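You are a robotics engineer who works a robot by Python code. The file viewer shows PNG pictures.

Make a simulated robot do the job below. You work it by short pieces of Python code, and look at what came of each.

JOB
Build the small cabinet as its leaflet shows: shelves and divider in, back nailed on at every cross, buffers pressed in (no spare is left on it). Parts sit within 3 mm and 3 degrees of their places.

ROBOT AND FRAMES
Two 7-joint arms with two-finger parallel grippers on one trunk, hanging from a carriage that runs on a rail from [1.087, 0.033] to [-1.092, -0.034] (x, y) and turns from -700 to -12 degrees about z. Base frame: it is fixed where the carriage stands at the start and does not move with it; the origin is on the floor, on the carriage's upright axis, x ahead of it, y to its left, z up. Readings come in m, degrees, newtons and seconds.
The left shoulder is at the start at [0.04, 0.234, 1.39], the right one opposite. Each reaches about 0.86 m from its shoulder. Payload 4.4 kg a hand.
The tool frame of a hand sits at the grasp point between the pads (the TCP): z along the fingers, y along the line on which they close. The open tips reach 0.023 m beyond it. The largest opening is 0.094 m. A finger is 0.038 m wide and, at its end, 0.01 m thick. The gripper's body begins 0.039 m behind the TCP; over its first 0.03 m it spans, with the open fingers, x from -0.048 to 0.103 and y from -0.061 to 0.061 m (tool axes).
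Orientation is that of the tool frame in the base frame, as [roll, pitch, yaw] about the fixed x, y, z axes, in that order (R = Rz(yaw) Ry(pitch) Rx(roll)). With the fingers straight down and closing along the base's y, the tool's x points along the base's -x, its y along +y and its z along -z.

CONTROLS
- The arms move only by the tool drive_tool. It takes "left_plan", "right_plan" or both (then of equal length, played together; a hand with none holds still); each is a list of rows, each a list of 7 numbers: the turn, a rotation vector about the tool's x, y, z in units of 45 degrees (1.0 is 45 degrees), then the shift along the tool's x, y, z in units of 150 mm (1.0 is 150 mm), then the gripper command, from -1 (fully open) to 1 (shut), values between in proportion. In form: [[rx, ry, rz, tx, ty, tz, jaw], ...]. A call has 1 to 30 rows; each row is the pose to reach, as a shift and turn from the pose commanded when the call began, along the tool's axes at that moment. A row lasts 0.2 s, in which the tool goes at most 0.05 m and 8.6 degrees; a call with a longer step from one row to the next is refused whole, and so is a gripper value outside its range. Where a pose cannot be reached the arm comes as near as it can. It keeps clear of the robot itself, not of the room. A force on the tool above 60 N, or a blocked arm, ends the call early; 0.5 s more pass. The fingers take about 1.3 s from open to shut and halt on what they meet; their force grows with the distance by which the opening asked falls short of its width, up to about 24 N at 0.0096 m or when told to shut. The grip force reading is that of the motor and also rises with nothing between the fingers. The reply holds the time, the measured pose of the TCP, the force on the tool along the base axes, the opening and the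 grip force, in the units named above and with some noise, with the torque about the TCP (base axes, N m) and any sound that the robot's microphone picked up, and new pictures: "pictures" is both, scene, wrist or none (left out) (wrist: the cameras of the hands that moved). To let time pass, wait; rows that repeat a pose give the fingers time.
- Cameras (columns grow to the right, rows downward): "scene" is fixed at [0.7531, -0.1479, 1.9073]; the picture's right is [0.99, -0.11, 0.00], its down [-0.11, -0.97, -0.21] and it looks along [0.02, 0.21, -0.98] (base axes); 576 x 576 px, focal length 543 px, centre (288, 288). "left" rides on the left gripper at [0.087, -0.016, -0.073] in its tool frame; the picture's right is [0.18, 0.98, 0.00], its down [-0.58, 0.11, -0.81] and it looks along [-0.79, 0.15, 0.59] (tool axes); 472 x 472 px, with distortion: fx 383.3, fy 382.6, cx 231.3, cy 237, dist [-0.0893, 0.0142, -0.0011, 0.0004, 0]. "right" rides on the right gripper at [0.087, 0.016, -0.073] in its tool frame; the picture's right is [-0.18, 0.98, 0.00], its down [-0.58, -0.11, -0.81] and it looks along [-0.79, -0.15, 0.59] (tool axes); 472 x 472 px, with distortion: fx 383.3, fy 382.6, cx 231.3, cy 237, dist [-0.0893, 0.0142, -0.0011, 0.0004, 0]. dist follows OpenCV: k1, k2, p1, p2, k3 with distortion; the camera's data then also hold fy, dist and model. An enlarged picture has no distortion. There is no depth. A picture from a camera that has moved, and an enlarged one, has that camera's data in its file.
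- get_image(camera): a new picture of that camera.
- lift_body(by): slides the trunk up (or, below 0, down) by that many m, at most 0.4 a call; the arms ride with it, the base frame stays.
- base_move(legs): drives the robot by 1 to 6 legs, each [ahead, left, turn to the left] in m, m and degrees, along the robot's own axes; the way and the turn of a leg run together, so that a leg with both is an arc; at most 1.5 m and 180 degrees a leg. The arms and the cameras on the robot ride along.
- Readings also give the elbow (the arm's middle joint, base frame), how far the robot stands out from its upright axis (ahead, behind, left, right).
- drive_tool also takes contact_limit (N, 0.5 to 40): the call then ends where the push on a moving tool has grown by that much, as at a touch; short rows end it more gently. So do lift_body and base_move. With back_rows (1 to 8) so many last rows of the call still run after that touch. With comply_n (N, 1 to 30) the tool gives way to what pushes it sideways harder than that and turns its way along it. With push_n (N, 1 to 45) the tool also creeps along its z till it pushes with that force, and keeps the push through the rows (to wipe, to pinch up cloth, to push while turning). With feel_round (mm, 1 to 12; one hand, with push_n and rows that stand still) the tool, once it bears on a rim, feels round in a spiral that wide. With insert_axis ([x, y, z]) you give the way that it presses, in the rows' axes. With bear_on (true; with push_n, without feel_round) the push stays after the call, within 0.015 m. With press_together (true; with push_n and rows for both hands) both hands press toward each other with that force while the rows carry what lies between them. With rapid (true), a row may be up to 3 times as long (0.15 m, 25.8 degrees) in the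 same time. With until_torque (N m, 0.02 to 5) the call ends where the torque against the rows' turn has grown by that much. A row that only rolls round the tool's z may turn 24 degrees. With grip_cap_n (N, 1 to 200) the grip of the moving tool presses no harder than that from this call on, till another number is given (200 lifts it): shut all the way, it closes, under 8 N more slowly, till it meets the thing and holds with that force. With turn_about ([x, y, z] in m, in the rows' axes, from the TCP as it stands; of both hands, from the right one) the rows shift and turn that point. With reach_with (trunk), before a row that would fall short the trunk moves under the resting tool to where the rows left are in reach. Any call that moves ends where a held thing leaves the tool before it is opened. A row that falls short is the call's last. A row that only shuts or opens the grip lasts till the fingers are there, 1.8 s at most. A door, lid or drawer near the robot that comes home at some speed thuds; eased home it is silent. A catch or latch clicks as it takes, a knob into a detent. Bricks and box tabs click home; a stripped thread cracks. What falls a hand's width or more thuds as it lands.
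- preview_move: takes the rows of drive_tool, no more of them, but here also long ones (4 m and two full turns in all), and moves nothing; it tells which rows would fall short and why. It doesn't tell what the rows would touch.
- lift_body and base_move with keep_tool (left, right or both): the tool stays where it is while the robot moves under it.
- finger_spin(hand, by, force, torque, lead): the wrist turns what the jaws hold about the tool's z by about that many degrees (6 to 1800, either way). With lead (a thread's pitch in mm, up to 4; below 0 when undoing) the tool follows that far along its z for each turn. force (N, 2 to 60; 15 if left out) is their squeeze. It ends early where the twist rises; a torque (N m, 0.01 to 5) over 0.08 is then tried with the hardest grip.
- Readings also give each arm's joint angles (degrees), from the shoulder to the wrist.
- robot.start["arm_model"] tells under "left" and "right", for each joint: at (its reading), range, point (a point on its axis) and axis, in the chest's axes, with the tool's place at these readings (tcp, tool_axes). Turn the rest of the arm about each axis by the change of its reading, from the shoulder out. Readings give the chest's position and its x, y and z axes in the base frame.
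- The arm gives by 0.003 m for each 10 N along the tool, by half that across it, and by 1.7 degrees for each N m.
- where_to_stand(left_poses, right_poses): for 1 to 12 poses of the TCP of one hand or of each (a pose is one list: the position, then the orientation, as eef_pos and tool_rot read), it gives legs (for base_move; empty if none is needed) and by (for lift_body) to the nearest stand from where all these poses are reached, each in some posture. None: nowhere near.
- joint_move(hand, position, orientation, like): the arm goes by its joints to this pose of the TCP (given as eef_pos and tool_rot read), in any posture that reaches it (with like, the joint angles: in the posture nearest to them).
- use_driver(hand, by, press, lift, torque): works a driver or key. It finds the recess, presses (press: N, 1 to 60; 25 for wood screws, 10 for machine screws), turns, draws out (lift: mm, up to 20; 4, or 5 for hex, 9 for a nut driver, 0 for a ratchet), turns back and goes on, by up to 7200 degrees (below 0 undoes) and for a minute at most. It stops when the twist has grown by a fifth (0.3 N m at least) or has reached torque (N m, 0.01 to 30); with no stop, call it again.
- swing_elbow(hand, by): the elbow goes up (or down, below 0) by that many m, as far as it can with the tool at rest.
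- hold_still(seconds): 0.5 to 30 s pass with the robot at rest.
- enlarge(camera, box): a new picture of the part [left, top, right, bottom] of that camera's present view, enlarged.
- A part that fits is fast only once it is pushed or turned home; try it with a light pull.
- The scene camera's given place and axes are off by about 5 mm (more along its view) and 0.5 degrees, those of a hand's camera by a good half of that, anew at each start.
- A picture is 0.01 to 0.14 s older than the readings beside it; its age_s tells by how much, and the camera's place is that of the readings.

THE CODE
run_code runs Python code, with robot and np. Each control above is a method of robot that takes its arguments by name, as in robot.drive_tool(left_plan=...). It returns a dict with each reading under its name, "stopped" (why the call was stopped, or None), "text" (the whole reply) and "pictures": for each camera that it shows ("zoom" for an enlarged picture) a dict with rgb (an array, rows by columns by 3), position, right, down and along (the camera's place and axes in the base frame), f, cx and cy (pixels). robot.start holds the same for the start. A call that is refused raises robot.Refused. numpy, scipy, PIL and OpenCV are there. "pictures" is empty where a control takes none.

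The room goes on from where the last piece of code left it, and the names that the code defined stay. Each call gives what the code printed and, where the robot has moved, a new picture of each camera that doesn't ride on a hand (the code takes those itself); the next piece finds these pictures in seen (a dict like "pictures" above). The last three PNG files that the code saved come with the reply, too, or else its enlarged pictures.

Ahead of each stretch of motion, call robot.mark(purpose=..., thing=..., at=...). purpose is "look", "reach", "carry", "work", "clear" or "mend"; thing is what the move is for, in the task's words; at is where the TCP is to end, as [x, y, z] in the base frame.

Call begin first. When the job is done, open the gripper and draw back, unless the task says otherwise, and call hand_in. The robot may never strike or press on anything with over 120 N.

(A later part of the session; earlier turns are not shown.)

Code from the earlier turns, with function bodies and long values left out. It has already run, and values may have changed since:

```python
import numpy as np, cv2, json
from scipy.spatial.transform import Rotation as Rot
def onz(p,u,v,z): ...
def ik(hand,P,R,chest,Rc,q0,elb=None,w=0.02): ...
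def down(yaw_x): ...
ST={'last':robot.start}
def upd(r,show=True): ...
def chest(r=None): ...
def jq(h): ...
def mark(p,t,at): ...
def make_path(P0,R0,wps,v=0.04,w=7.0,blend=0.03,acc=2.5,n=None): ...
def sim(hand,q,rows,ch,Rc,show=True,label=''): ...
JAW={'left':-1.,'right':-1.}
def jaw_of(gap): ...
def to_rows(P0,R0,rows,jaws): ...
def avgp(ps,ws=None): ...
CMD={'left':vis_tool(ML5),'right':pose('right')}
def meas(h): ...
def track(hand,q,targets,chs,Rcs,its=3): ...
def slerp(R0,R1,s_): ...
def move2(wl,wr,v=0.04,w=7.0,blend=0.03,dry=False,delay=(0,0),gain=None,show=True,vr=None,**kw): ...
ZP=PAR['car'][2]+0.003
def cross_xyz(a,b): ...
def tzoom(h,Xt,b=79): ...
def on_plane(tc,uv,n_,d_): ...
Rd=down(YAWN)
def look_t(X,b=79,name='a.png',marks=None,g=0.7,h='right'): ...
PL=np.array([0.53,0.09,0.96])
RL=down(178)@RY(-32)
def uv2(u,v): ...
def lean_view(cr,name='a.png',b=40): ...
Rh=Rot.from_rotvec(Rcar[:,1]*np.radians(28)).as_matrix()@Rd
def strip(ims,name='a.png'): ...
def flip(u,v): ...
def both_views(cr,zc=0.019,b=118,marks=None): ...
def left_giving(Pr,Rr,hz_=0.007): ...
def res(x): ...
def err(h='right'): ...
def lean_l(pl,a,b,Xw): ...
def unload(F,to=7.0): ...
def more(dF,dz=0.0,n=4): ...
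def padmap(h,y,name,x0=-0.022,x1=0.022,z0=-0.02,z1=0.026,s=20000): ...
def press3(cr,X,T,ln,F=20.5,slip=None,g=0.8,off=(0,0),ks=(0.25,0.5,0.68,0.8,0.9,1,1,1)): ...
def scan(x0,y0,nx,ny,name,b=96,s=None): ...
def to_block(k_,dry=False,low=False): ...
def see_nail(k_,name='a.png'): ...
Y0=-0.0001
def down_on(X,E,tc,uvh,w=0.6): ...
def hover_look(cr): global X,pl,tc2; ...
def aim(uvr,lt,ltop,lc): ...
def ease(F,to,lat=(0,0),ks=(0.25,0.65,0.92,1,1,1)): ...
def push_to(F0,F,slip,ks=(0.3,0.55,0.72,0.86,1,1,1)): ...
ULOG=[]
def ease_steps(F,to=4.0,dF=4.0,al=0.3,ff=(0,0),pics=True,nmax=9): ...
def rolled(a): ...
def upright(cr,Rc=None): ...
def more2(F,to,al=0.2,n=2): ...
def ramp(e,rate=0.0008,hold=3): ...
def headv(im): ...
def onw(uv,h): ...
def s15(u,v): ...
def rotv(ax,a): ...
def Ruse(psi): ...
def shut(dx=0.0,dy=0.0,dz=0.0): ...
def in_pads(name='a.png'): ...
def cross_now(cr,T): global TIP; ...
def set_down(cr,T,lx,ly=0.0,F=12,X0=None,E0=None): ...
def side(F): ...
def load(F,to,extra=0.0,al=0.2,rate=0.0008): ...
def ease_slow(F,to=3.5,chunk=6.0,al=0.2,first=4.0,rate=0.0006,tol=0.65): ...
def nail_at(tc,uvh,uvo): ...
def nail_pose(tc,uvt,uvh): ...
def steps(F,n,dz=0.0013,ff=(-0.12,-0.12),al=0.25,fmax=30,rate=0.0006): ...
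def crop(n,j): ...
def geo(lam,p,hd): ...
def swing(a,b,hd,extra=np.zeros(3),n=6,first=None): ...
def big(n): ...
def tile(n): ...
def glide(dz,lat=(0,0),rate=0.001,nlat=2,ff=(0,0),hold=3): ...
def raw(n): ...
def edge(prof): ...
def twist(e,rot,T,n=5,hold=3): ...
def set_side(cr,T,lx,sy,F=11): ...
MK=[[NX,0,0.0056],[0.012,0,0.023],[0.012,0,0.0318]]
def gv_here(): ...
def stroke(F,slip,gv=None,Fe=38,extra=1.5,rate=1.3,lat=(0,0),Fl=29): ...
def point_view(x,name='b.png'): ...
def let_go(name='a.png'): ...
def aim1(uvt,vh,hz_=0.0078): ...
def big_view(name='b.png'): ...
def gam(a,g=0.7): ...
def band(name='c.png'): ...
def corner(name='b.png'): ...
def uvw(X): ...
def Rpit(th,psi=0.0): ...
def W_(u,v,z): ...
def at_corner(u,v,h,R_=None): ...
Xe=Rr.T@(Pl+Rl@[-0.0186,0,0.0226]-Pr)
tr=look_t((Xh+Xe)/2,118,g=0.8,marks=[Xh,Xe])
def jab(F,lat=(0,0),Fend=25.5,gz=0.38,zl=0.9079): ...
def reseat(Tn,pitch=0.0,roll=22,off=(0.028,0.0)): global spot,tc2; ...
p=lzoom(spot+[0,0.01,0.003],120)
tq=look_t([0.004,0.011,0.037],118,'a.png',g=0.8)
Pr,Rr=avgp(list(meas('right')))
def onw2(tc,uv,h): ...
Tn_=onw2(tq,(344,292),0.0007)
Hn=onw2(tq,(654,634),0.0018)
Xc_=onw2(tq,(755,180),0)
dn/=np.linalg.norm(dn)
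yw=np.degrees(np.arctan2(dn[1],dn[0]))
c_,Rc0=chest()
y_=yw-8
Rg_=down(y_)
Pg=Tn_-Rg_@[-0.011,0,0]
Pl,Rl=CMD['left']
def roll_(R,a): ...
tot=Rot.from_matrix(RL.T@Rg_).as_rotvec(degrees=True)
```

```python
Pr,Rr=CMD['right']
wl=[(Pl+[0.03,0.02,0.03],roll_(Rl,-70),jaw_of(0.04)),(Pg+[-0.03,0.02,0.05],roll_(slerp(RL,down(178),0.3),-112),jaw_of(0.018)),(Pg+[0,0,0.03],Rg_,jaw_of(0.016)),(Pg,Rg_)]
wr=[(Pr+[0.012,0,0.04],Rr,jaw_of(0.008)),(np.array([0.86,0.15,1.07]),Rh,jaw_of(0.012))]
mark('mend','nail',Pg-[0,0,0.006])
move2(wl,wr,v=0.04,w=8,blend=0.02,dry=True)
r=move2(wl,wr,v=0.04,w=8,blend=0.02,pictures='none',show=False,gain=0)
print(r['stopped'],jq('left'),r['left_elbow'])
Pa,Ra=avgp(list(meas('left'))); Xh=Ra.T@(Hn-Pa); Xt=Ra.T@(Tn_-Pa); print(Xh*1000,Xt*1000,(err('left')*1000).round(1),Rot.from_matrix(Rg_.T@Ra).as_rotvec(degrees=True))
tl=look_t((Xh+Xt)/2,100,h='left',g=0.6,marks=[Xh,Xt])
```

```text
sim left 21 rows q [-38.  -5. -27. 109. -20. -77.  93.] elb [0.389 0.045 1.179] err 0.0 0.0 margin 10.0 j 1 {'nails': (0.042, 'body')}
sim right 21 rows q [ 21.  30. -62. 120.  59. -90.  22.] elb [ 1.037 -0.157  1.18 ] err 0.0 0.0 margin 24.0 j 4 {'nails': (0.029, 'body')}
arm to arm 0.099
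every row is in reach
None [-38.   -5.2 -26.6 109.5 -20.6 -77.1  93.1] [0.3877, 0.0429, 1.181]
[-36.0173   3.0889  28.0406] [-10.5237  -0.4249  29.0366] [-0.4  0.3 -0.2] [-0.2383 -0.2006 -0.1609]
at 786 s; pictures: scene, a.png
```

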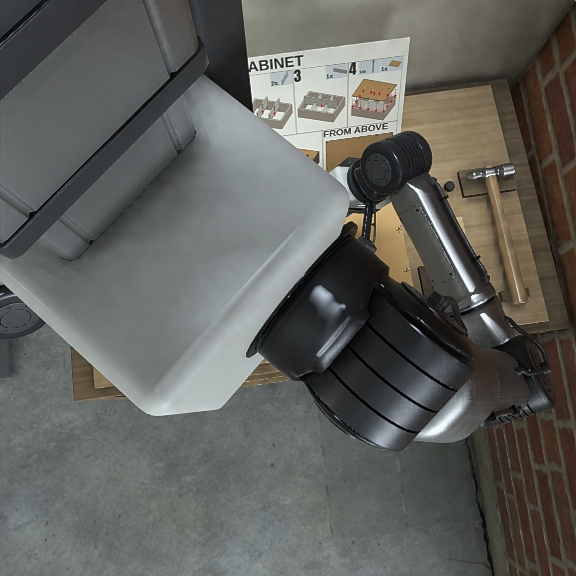

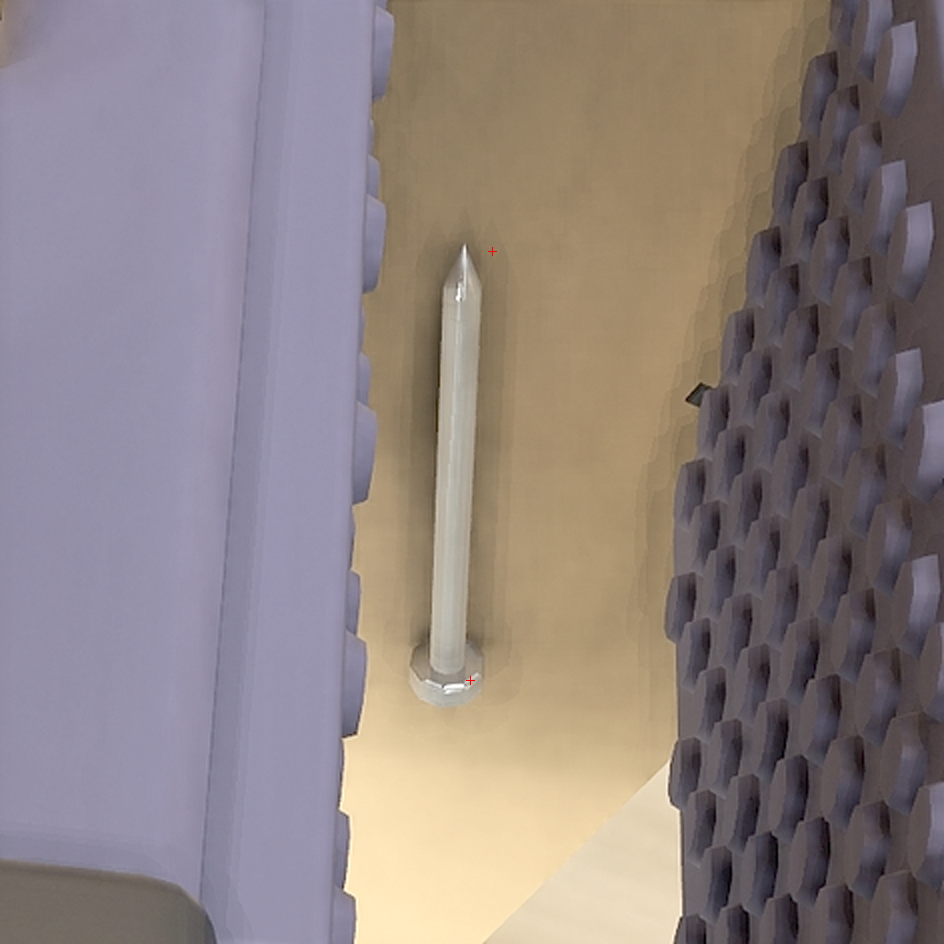

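```python
Xt2=on_plane(tl,uv2(465,243),np.array([0,0,1.]),0.0290); print(Xt2*1000,Pa)
P,R=CMD['left']; d=np.array([Xt2[0]+0.0114-0.0002,Xt2[1]+0.0008,Pa[2]-0.9083+0.0015]); print(d*1000)
rows=[[0,0,0,*(d*k_/0.15),jaw_of(0.010)] for k_ in ([0.8,0.8,0.33],[1,1,0.62],[1,1,0.82],[1,1,1],[1,1,1],[1,1,1])]
r=robot.drive_tool(left_plan=rows,pictures='none'); upd(r,False); CMD['left']=(P+R@d,R); JAW['left']=jaw_of(0.010)
print(r['left_mean force'],r['left_wrist_torque'],r['left_eef_pos'])
tl=look_t([-0.02,0,0.0225],100,h='left',g=0.6,marks=[[-0.011,0,0.0228],[-0.0186,0,0.0228]],name='b.png')
if r['left_mean force'][2]>1.5:
    r=robot.drive_tool(left_plan=[[0,0,0,0,0,0,1]]*2,pictures='none'); upd(r,False); JAW['left']=1.0
    print(r['left_finger_gap'],r['left_grasp_force'],r['left_contact_force'])
    tq=tzoom('right',CMD['right'][1].T@(Hn-CMD['right'][0]),60)
```

```text
[-10.265   -1.5642  29.    ] [0.6853 0.1357 0.9148]
[ 0.935  -0.7642  8.0175]
[-0.85, -0.05, 4.35] [-0.07, -0.07, -0.02] [0.6873, 0.1353, 0.909]
0.0008 23.8 [1.6, 0.7, 6.7]
at 788 s; pictures: scene, b.png
```

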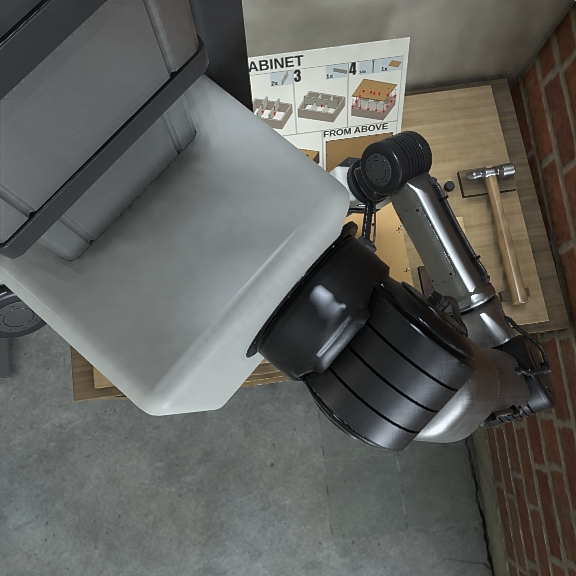

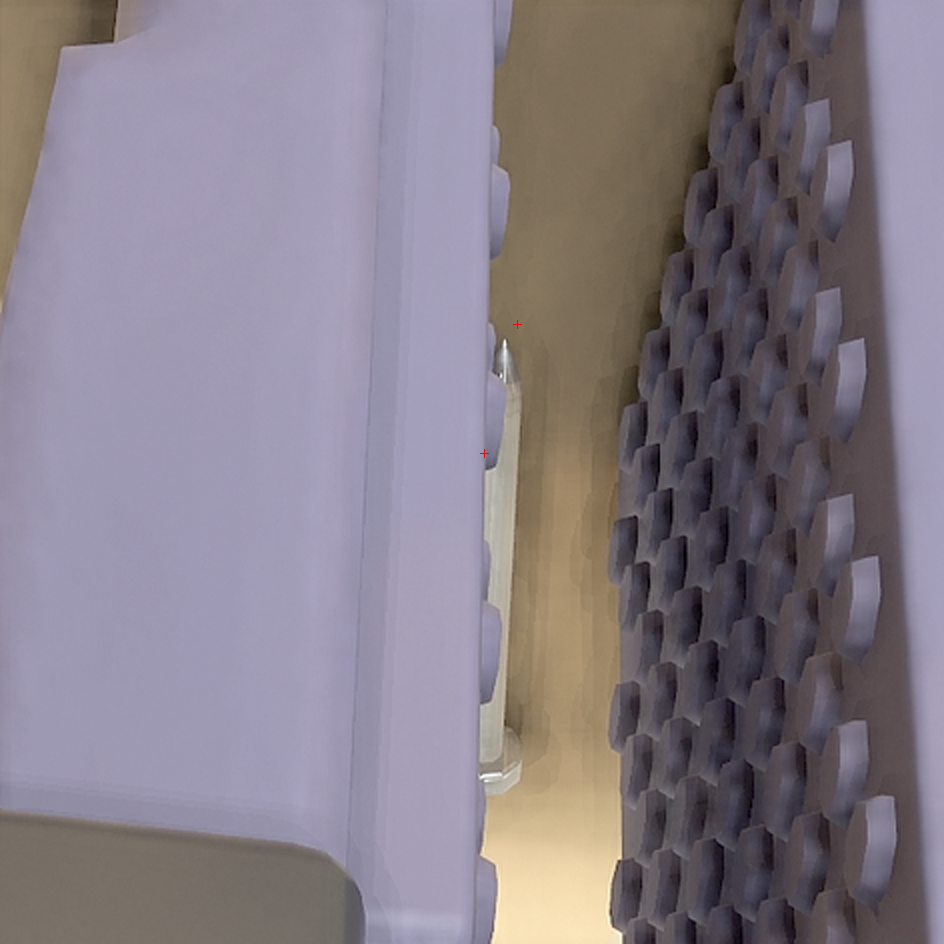

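```python
HL=np.array([-0.0378,-0.0003,0.0222])
Ph=np.array([0.78,0.15,1.025]); Pl_,Rl_=left_giving(Ph,Rh,0.008)
Pl,Rl=CMD['left']; Pr,Rr=CMD['right']
wl=[(Pl+[0,0,0.035],Rl),(np.array([0.655,0.15,0.985]),roll_(slerp(RL,down(178),0.4),-45)),(Pl_-Rl_[:,2]*0.05+[0,0,0.0],slerp(RL,Rl_,0.8)),(Pl_,Rl_)]
wr=[(Ph-Rh[:,2]*0.06,Rh,jaw_of(0.012)),(Ph-Rh[:,2]*0.026,Rh)]
mark('mend','nail',Ph)
rows=make_path(Pl,Rl,wl,0.04,8,0.015); print(len(rows))
move2(wl,wr,v=0.04,w=8,vr=0.02,blend=0.015,delay=(0,len(rows)-8),dry=True)
o=track('left',jq('left'),[x[:2] for x in rows],[c_]*len(rows),[Rc0]*len(rows)); print(np.array([x[0][[1,5]] for x in o]).round(0).T)
```

```text
21
sim left 21 rows q [-30.  26. -51. 114. -53. -21.  50.] elb [0.299 0.216 1.178] err 0.0 0.0 margin 17.0 j 4 {'carcass': (0.045, 'cam'), 'nails': (0.027, 'cam')}
sim right 21 rows q [ 17.  25. -68. 119.  51. -89.  27.] elb [ 1.001 -0.144  1.156] err 0.0 0.0 margin 21.0 j 4 {}
arm to arm 0.067
every row is in reach
[[ -5.  -5.  -3.   1.   4.   8.  11.  15.  18.  22.  25.  27.  28.  30.  31.  32.  32.  33.  31.  27.  26.]
 [-77. -80. -80. -79. -77. -76. -75. -73. -72. -70. -68. -64. -59. -54. -49. -44. -38. -33. -27. -22. -21.]]
at 788 s; pictures: scene
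```

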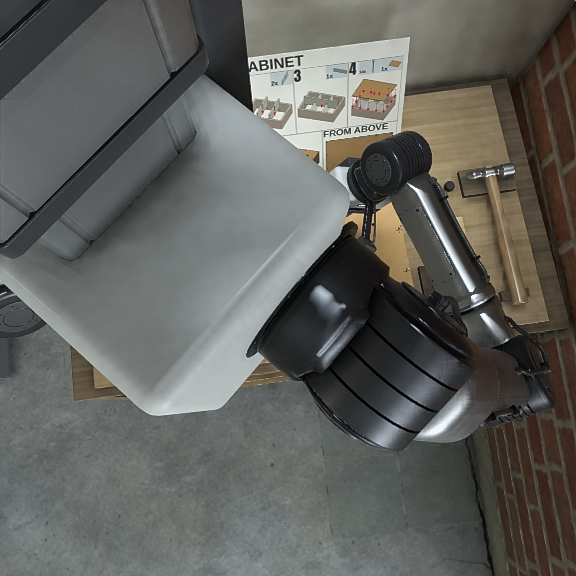

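```python
r=move2(wl,wr,v=0.04,w=8,vr=0.02,blend=0.015,delay=(0,len(rows)-8),pictures='none',show=False,gain=0)
def see_given():
    global Pl,Rl,Pr,Rr,tr,Xh,Xe
    Pl,Rl=avgp(list(meas('left'))); Pr,Rr=avgp(list(meas('right')))
    Xh=Rr.T@(Pl+Rl@HL-Pr); Xe=Rr.T@(Pl+Rl@[-0.0186,0,0.0226]-Pr); print(Xh*1000,Xe*1000,ST['last']['left_finger_gap'],(err()*1000).round(1),(err('left')*1000).round(1))
    tr=look_t((Xh+Xe)/2,118,g=0.8,marks=[Xh,Xe])
print(r['stopped']); see_given()
```

```text
None
[15.0376 -1.9362 33.3929] [14.8193 -2.2566 52.5954] 0.0008 [-2.8  0.7  0.5] [-0.2 -1.1  1.5]
at 793 s; pictures: scene, a.png
```

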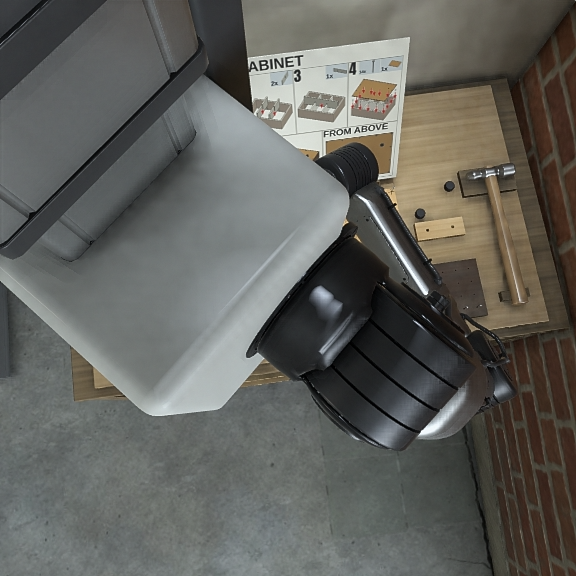

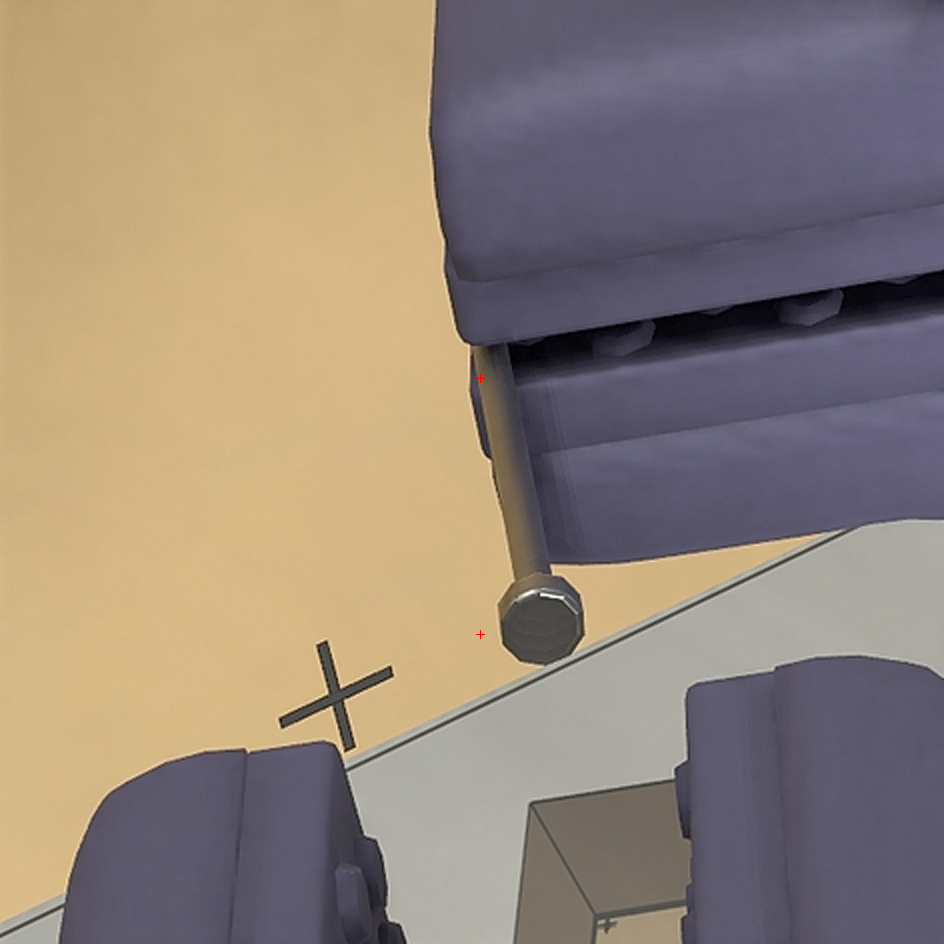

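```python
Xs=on_plane(tr,uv2(542,628),np.array([0,0,1.]),0.0336); Xe2=on_plane(tr,uv2(493,360),np.array([0,0,1.]),0.0526); print(Xs*1000,Xe2*1000)
E=err(); d=np.array([Xs[0],Xe2[1]+0.0003,Xs[2]])-[0.0115,Y0,0.0083]+E*[0.3,0.6,0.4]; print(d*1000)
P,R=CMD['right']; a=[np.r_[d[:2]*k1,d[2]*k2] for k1,k2 in((0.7,0.15),(1,0.5),(1,0.83),(1,0.97),(1,1))]
js=[jaw_of(0.012)]*3+[jaw_of(0.010)]*2
r=robot.drive_tool(right_plan=[[0,0,0,*(x/0.15),j] for x,j in zip(a,js)],pictures='none'); upd(r,False); CMD['right']=(P+R@d,R); JAW['right']=js[-1]
Pr2,Rr2=avgp(list(meas('right'))); Xh=Rr2.T@(Pr+Rr@Xs-Pr2); print(Xh*1000,r['right_contact_force'],(err()*1000).round(1))
tr2=look_t([0.012,0,0.018],100,g=0.7,marks=[Xh,[0.0115,Y0,0.0083],[0.0115,Y0,0.0273]])
```

```text
[14.7203  0.5466 33.6   ] [15.5569 -1.5149 52.6   ]
[ 2.3829 -0.6947 25.4876]
[11.5512  1.4305  8.6011] [0.3, -0.8, -0.5] [-2.   0.4 -0. ]
at 794 s; pictures: scene, a.png
```

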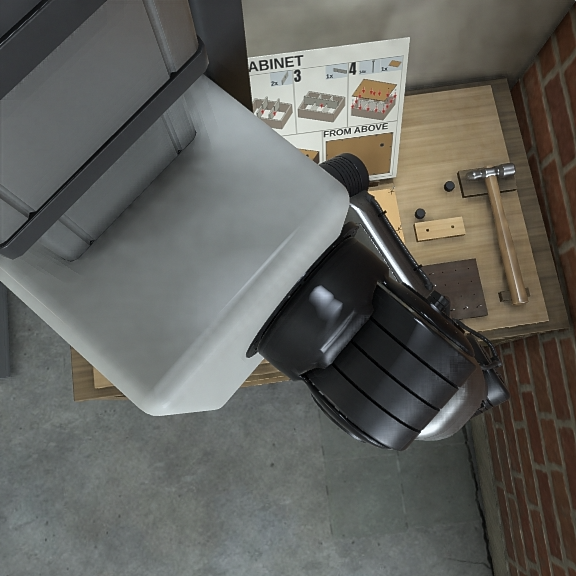

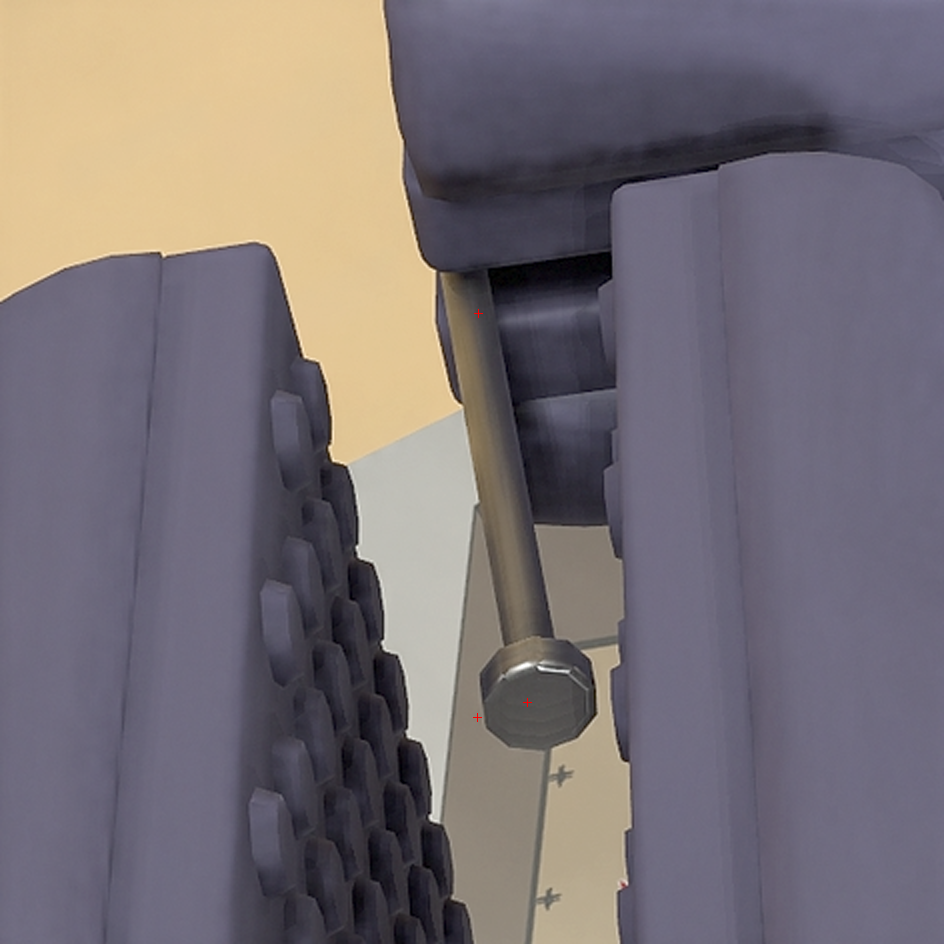

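```python
r=shut(); assert r['right_finger_gap']>0.0015
r=robot.drive_tool(left_plan=[[0,0,0,0,0,0,jaw_of(0.016)]],pictures='none'); upd(r,False); JAW['left']=jaw_of(0.016)
tr3=look_t([0.012,0,0.02],118,'c.png',g=0.7,marks=MK)
cr=(-0.1725,0.1225); TIP=np.array([0.0120,0.0,0.0347]); Pe=cross_xyz(*cr)+[0,0.001,0.008]-Rd@TIP
mark('carry','nail',Pe)
Pl,Rl=CMD['left']; Pr,Rr=CMD['right']; PL2=PL+[0,0.085,0]
wl=[(Pl-Rl[:,2]*0.04,Rl,jaw_of(0.04)),(PL2+[0.06,-0.005,0.03],slerp(Rl,RL,0.7),-1.0),(PL2,RL,-1.0)]
wr=[(Pr-Rr[:,2]*0.008+[0.008,0,0],Rr),(Pe+[0.03,-0.02,0.06],Rd),(Pe+[0,0,0.02],Rd),(Pe,Rd)]
move2(wl,wr,v=0.04,vr=0.028,blend=0.012,delay=(0,1),dry=True)
```

```text
shut 0.0021 24.2 [0.3, 0.9, -1.1]
sim left 12 rows q [-40.  51. -54. 122. -36. -35.  46.] elb [0.213 0.319 1.28 ] err 0.0 0.0 margin 19.0 j 4 {'nails': (0.033, 'cam')}
sim right 12 rows q [ 16.  -4. -88.  83.  16. -88.  39.] elb [ 0.864 -0.012  1.132] err 0.0 0.0 margin 17.0 j 6 {}
arm to arm 0.053
every row is in reach
at 796 s; pictures: scene, c.png
```

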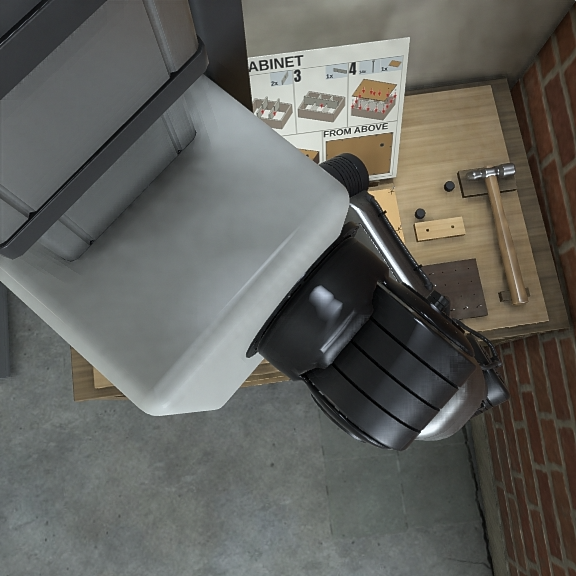

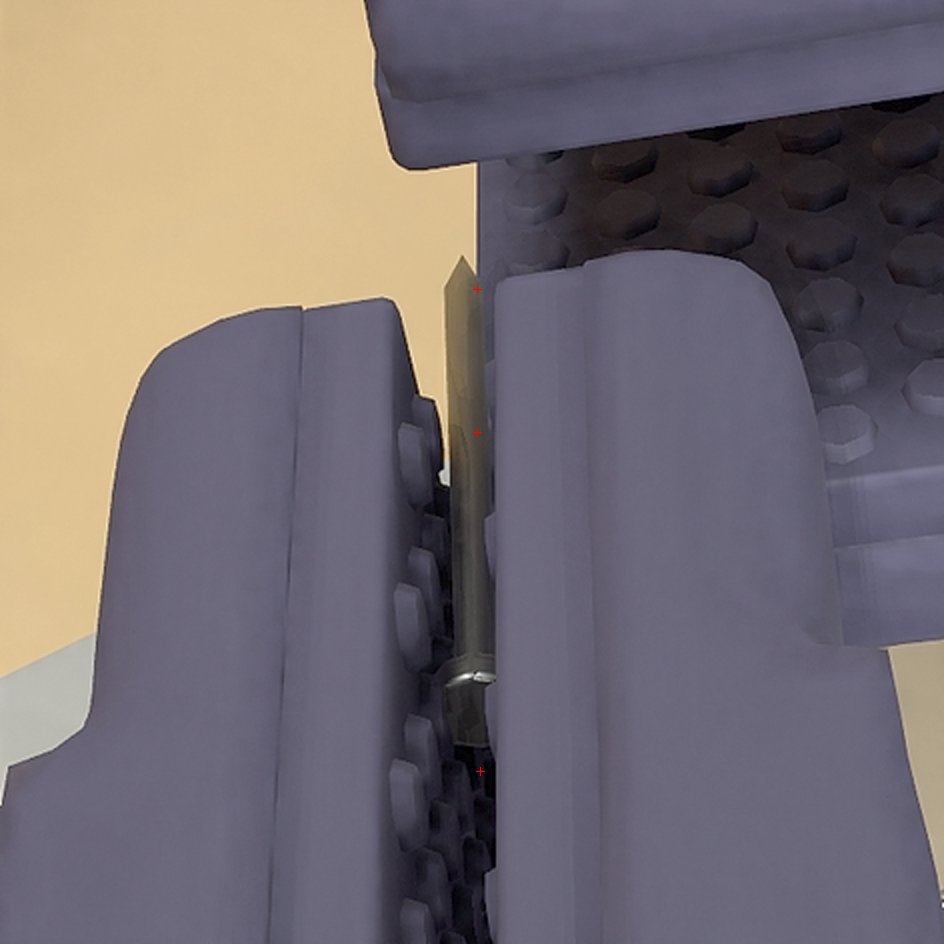

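```python
r=move2(wl,wr,v=0.04,vr=0.028,blend=0.012,delay=(0,1),pictures='none',show=False,gain=0)
print('err',(err()*1000).round(1),r['right_finger_gap'],r['left_elbow'],jq('right'),r['stopped'],r['right_contact_force']); hover_look(cr); print(gv_here()*1000)
```

```text
err [-1.4  1.7  2. ] 0.0021 [0.2159, 0.3211, 1.2796] [ 15.4  -4.7 -87.7  81.7  15.3 -87.2  37.6] None [0.3, 0.8, 0.5]
cross in tool [13.6 -2.5 41.2] expected [13.   0.  41.2] score 0.8
[-0.061   0.1165  0.411 ]
at 799 s; pictures: scene, b.png, a.png
```

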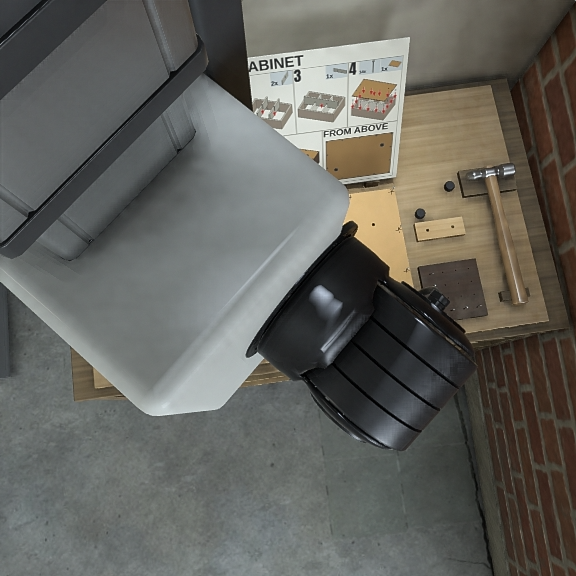

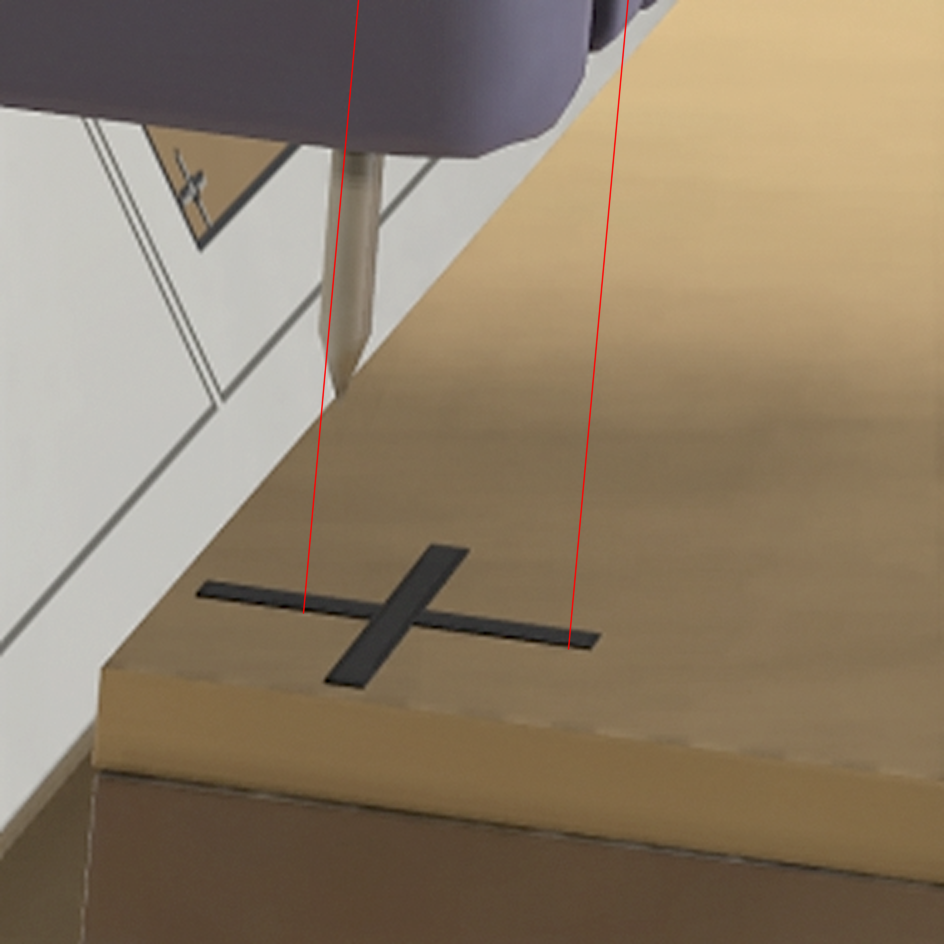

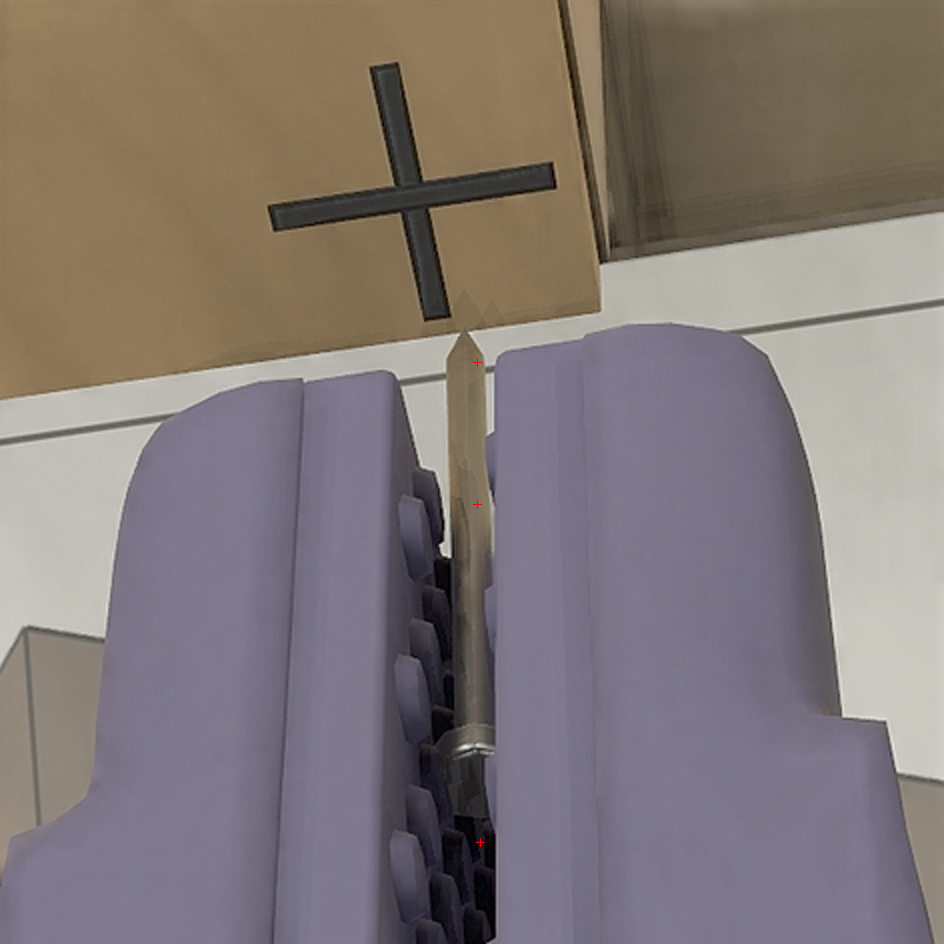

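```python
T_,lx=aim((465,328),(339,402),(358,152),(397,615)); T1,lx1=aim1((465,328),750,0.0088)
GV=gv_here()
F,im=set_side(cr,(T_+T1)/2,(lx+lx1)/2,(T_[1]-Y0)*600,F=14.5); ims=[im]; strip(ims); pl=lean_view(cr,'b.png',50)
print(np.mean([x[0] for x in meas('right')],0),CMD['right'][0])
```

```text
tip [11.78 -0.55 34.39] cross [13.62 -2.49 41.24] lean 0.8
tip [11.38 -0.63 35.  ] cross [13.62 -2.49 41.24] lean 0.4
near: cross-tip (world) [-1.7 -0.7 -3.3] err [-2.4 -0.4 -0.3] 0.77 [-0.1, -0.2, 0.0]
down F [-0.37 -0.17 10.65] head 579 
[0.6601 0.2387 0.9186] [0.6618 0.2362 0.9136]
at 802 s; pictures: scene, a.png, b.png
```

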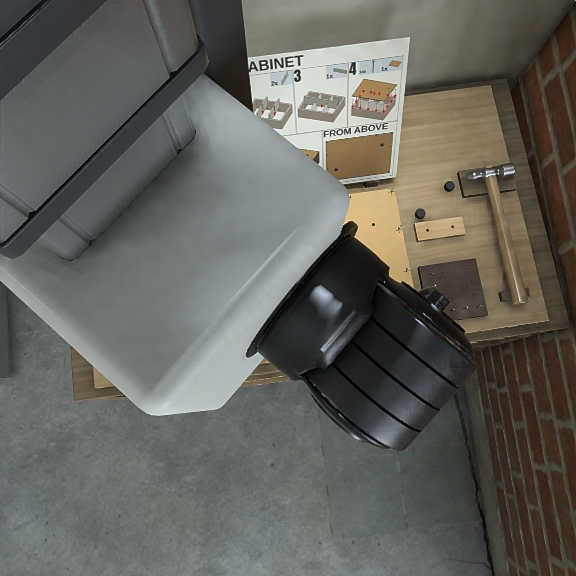

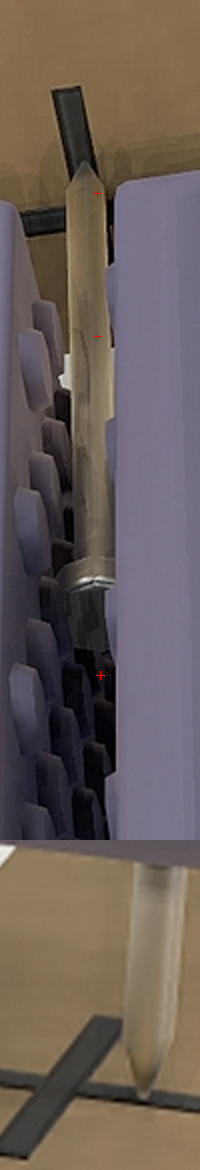

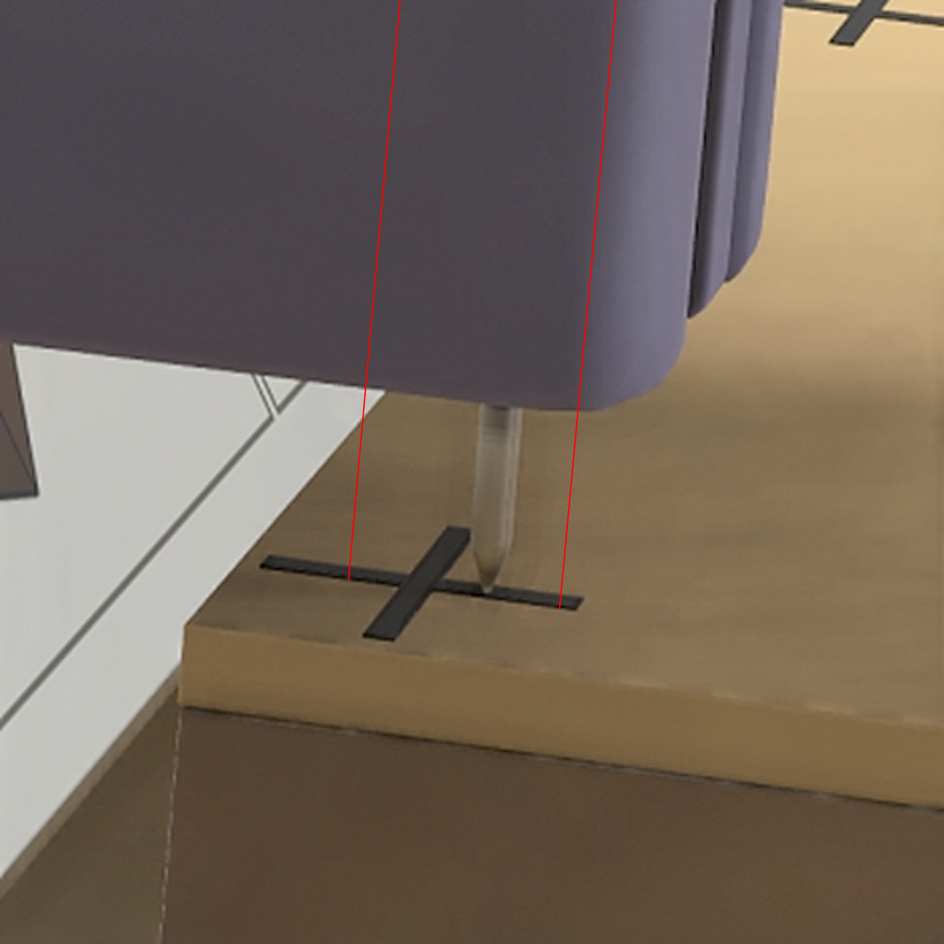

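```python
P,R=CMD['right']; g=GV*1000; u0=g*10.65; sh=np.array([0,2.1,0]); 
pts=[u0*0.6,u0+[0,0.3,1.6],u0+sh+[0,0,2.0],u0+sh+[0,0,0.6],u0+sh-g*3,u0+sh-g*8+[0.2,0,0],u0+sh-g*12.5+[0.5,0,0]]+[u0+sh-g*14+[0.6,0,0]]*3
pts=[x*0.001 for x in pts]; mark('mend','nail',P+pts[-1])
r=robot.drive_tool(right_plan=[[0,0,0,*(R.T@x/0.15),1] for x in pts],pictures='none'); upd(r,False); CMD['right']=(P+pts[-1],R)
F=np.array(r['right_mean force']); ims.append(both_views(cr,marks=MK)); print(F,headv(ims[-1])); strip(ims); pl=lean_view(cr,'b.png',50)
print(np.mean([x[0] for x in meas('right')],0),CMD['right'][0])
```

```text
[-0.25 -0.11  9.4 ] 580
[0.661  0.2405 0.9183] [0.6626 0.2379 0.9122]
at 804 s; pictures: scene, a.png, b.png
```

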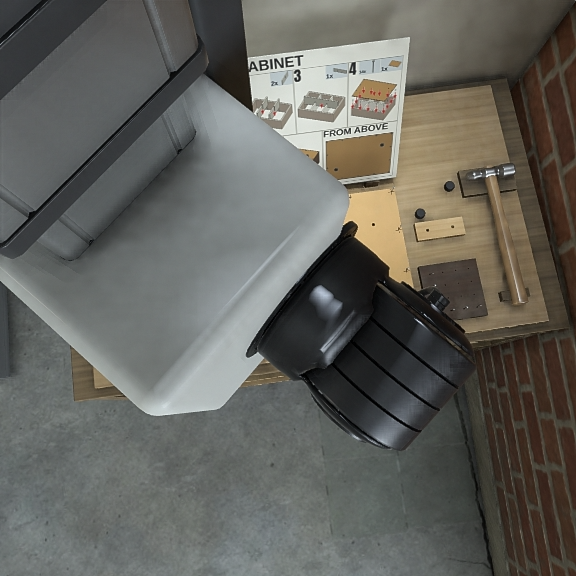

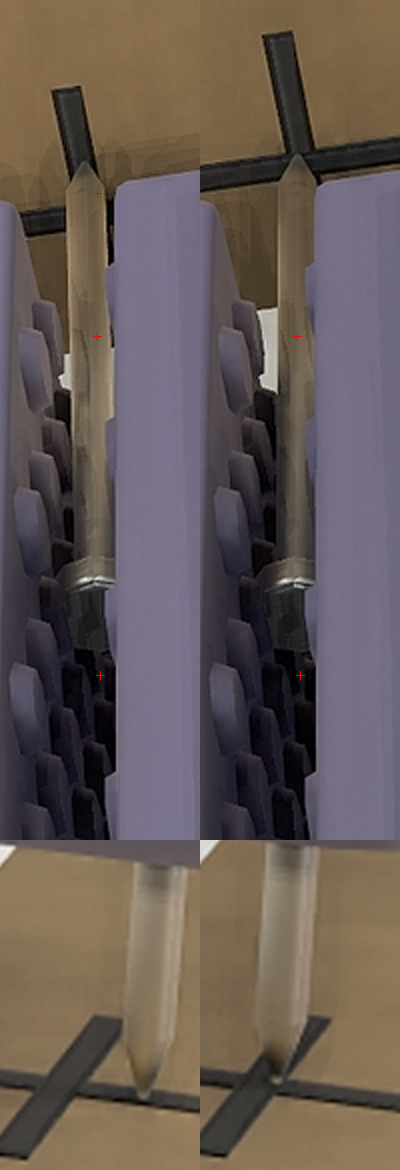

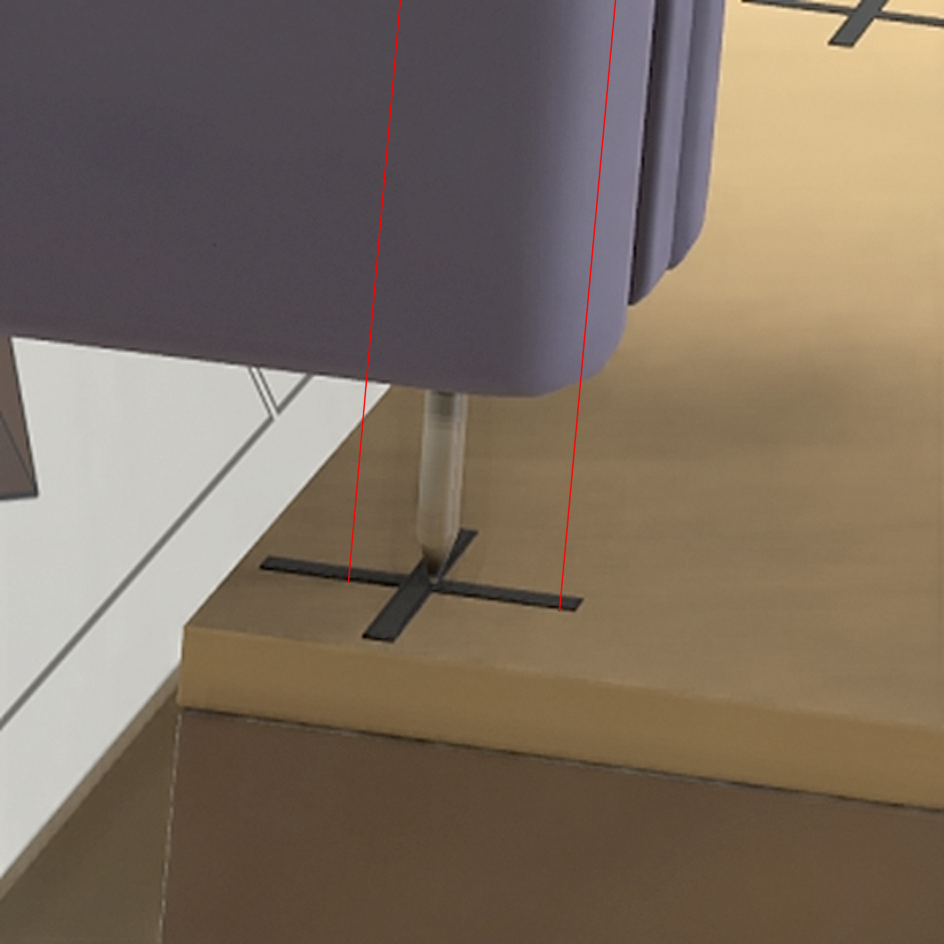

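```python
def stroke2(F,slip,lat=(0,0),ffx=0.0,Fp=42,gz=0.42,rate=1.35,back=2.6):
    a=(15.7-F[2])*gz+slip; D=a+(Fp-15.7)*(gz+0.067); n=int(round(D/rate))
    zs_=list(np.linspace(0,D,n+1)[1:])+[D-back*0.7]+[D-back]*3
    pts=[np.array([lat[0]*min(1,z/a)+ffx*max(0,z-a)/(D-a),lat[1]*min(1,z/(0.7*D)),-z])*0.001 for z in zs_[:n]]
    pts+=[np.r_[pts[-1][:2],-z*0.001] for z in zs_[n:]]
    P,R=CMD['right']; mark('work','nail',P+pts[-1]+np.array([0,0,gz*0.02]))
    r=robot.drive_tool(right_plan=[[0,0,0,*(R.T@x/0.15),1] for x in pts],pictures='none'); upd(r,False); CMD['right']=(P+pts[-1],R)
    if r['stopped']: CMD['right']=avgp(list(meas('right')))
    F=np.array(r['right_mean force']); ims.append(both_views(cr,marks=MK)); ULOG.append((cr,pts[n-1],F,'stroke2'))
    print('D',round(D,1),'F',F,'z',r['right_eef_pos'][2],'gap',r['right_finger_gap'],'head',headv(ims[-1]),r['stopped'] or ''); return F
F=stroke2(F,3.2,lat=(0.1,-0.5),ffx=0.6,Fp=42.5,gz=0.43); strip(ims[-2:]); tc3=point_view(0.0118)
tc2=look_t([0.010,0,0.010],118,'c.png',marks=[[0.0106,Y0,-0.0025],[0.0106,Y0,0.0235]],g=0.6)
```

```text
D 19.2 F [ 2.05  0.48 26.3 ] z 0.9067 gap 0.0021 head 819
at 808 s; pictures: scene, a.png, b.png, c.png
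```

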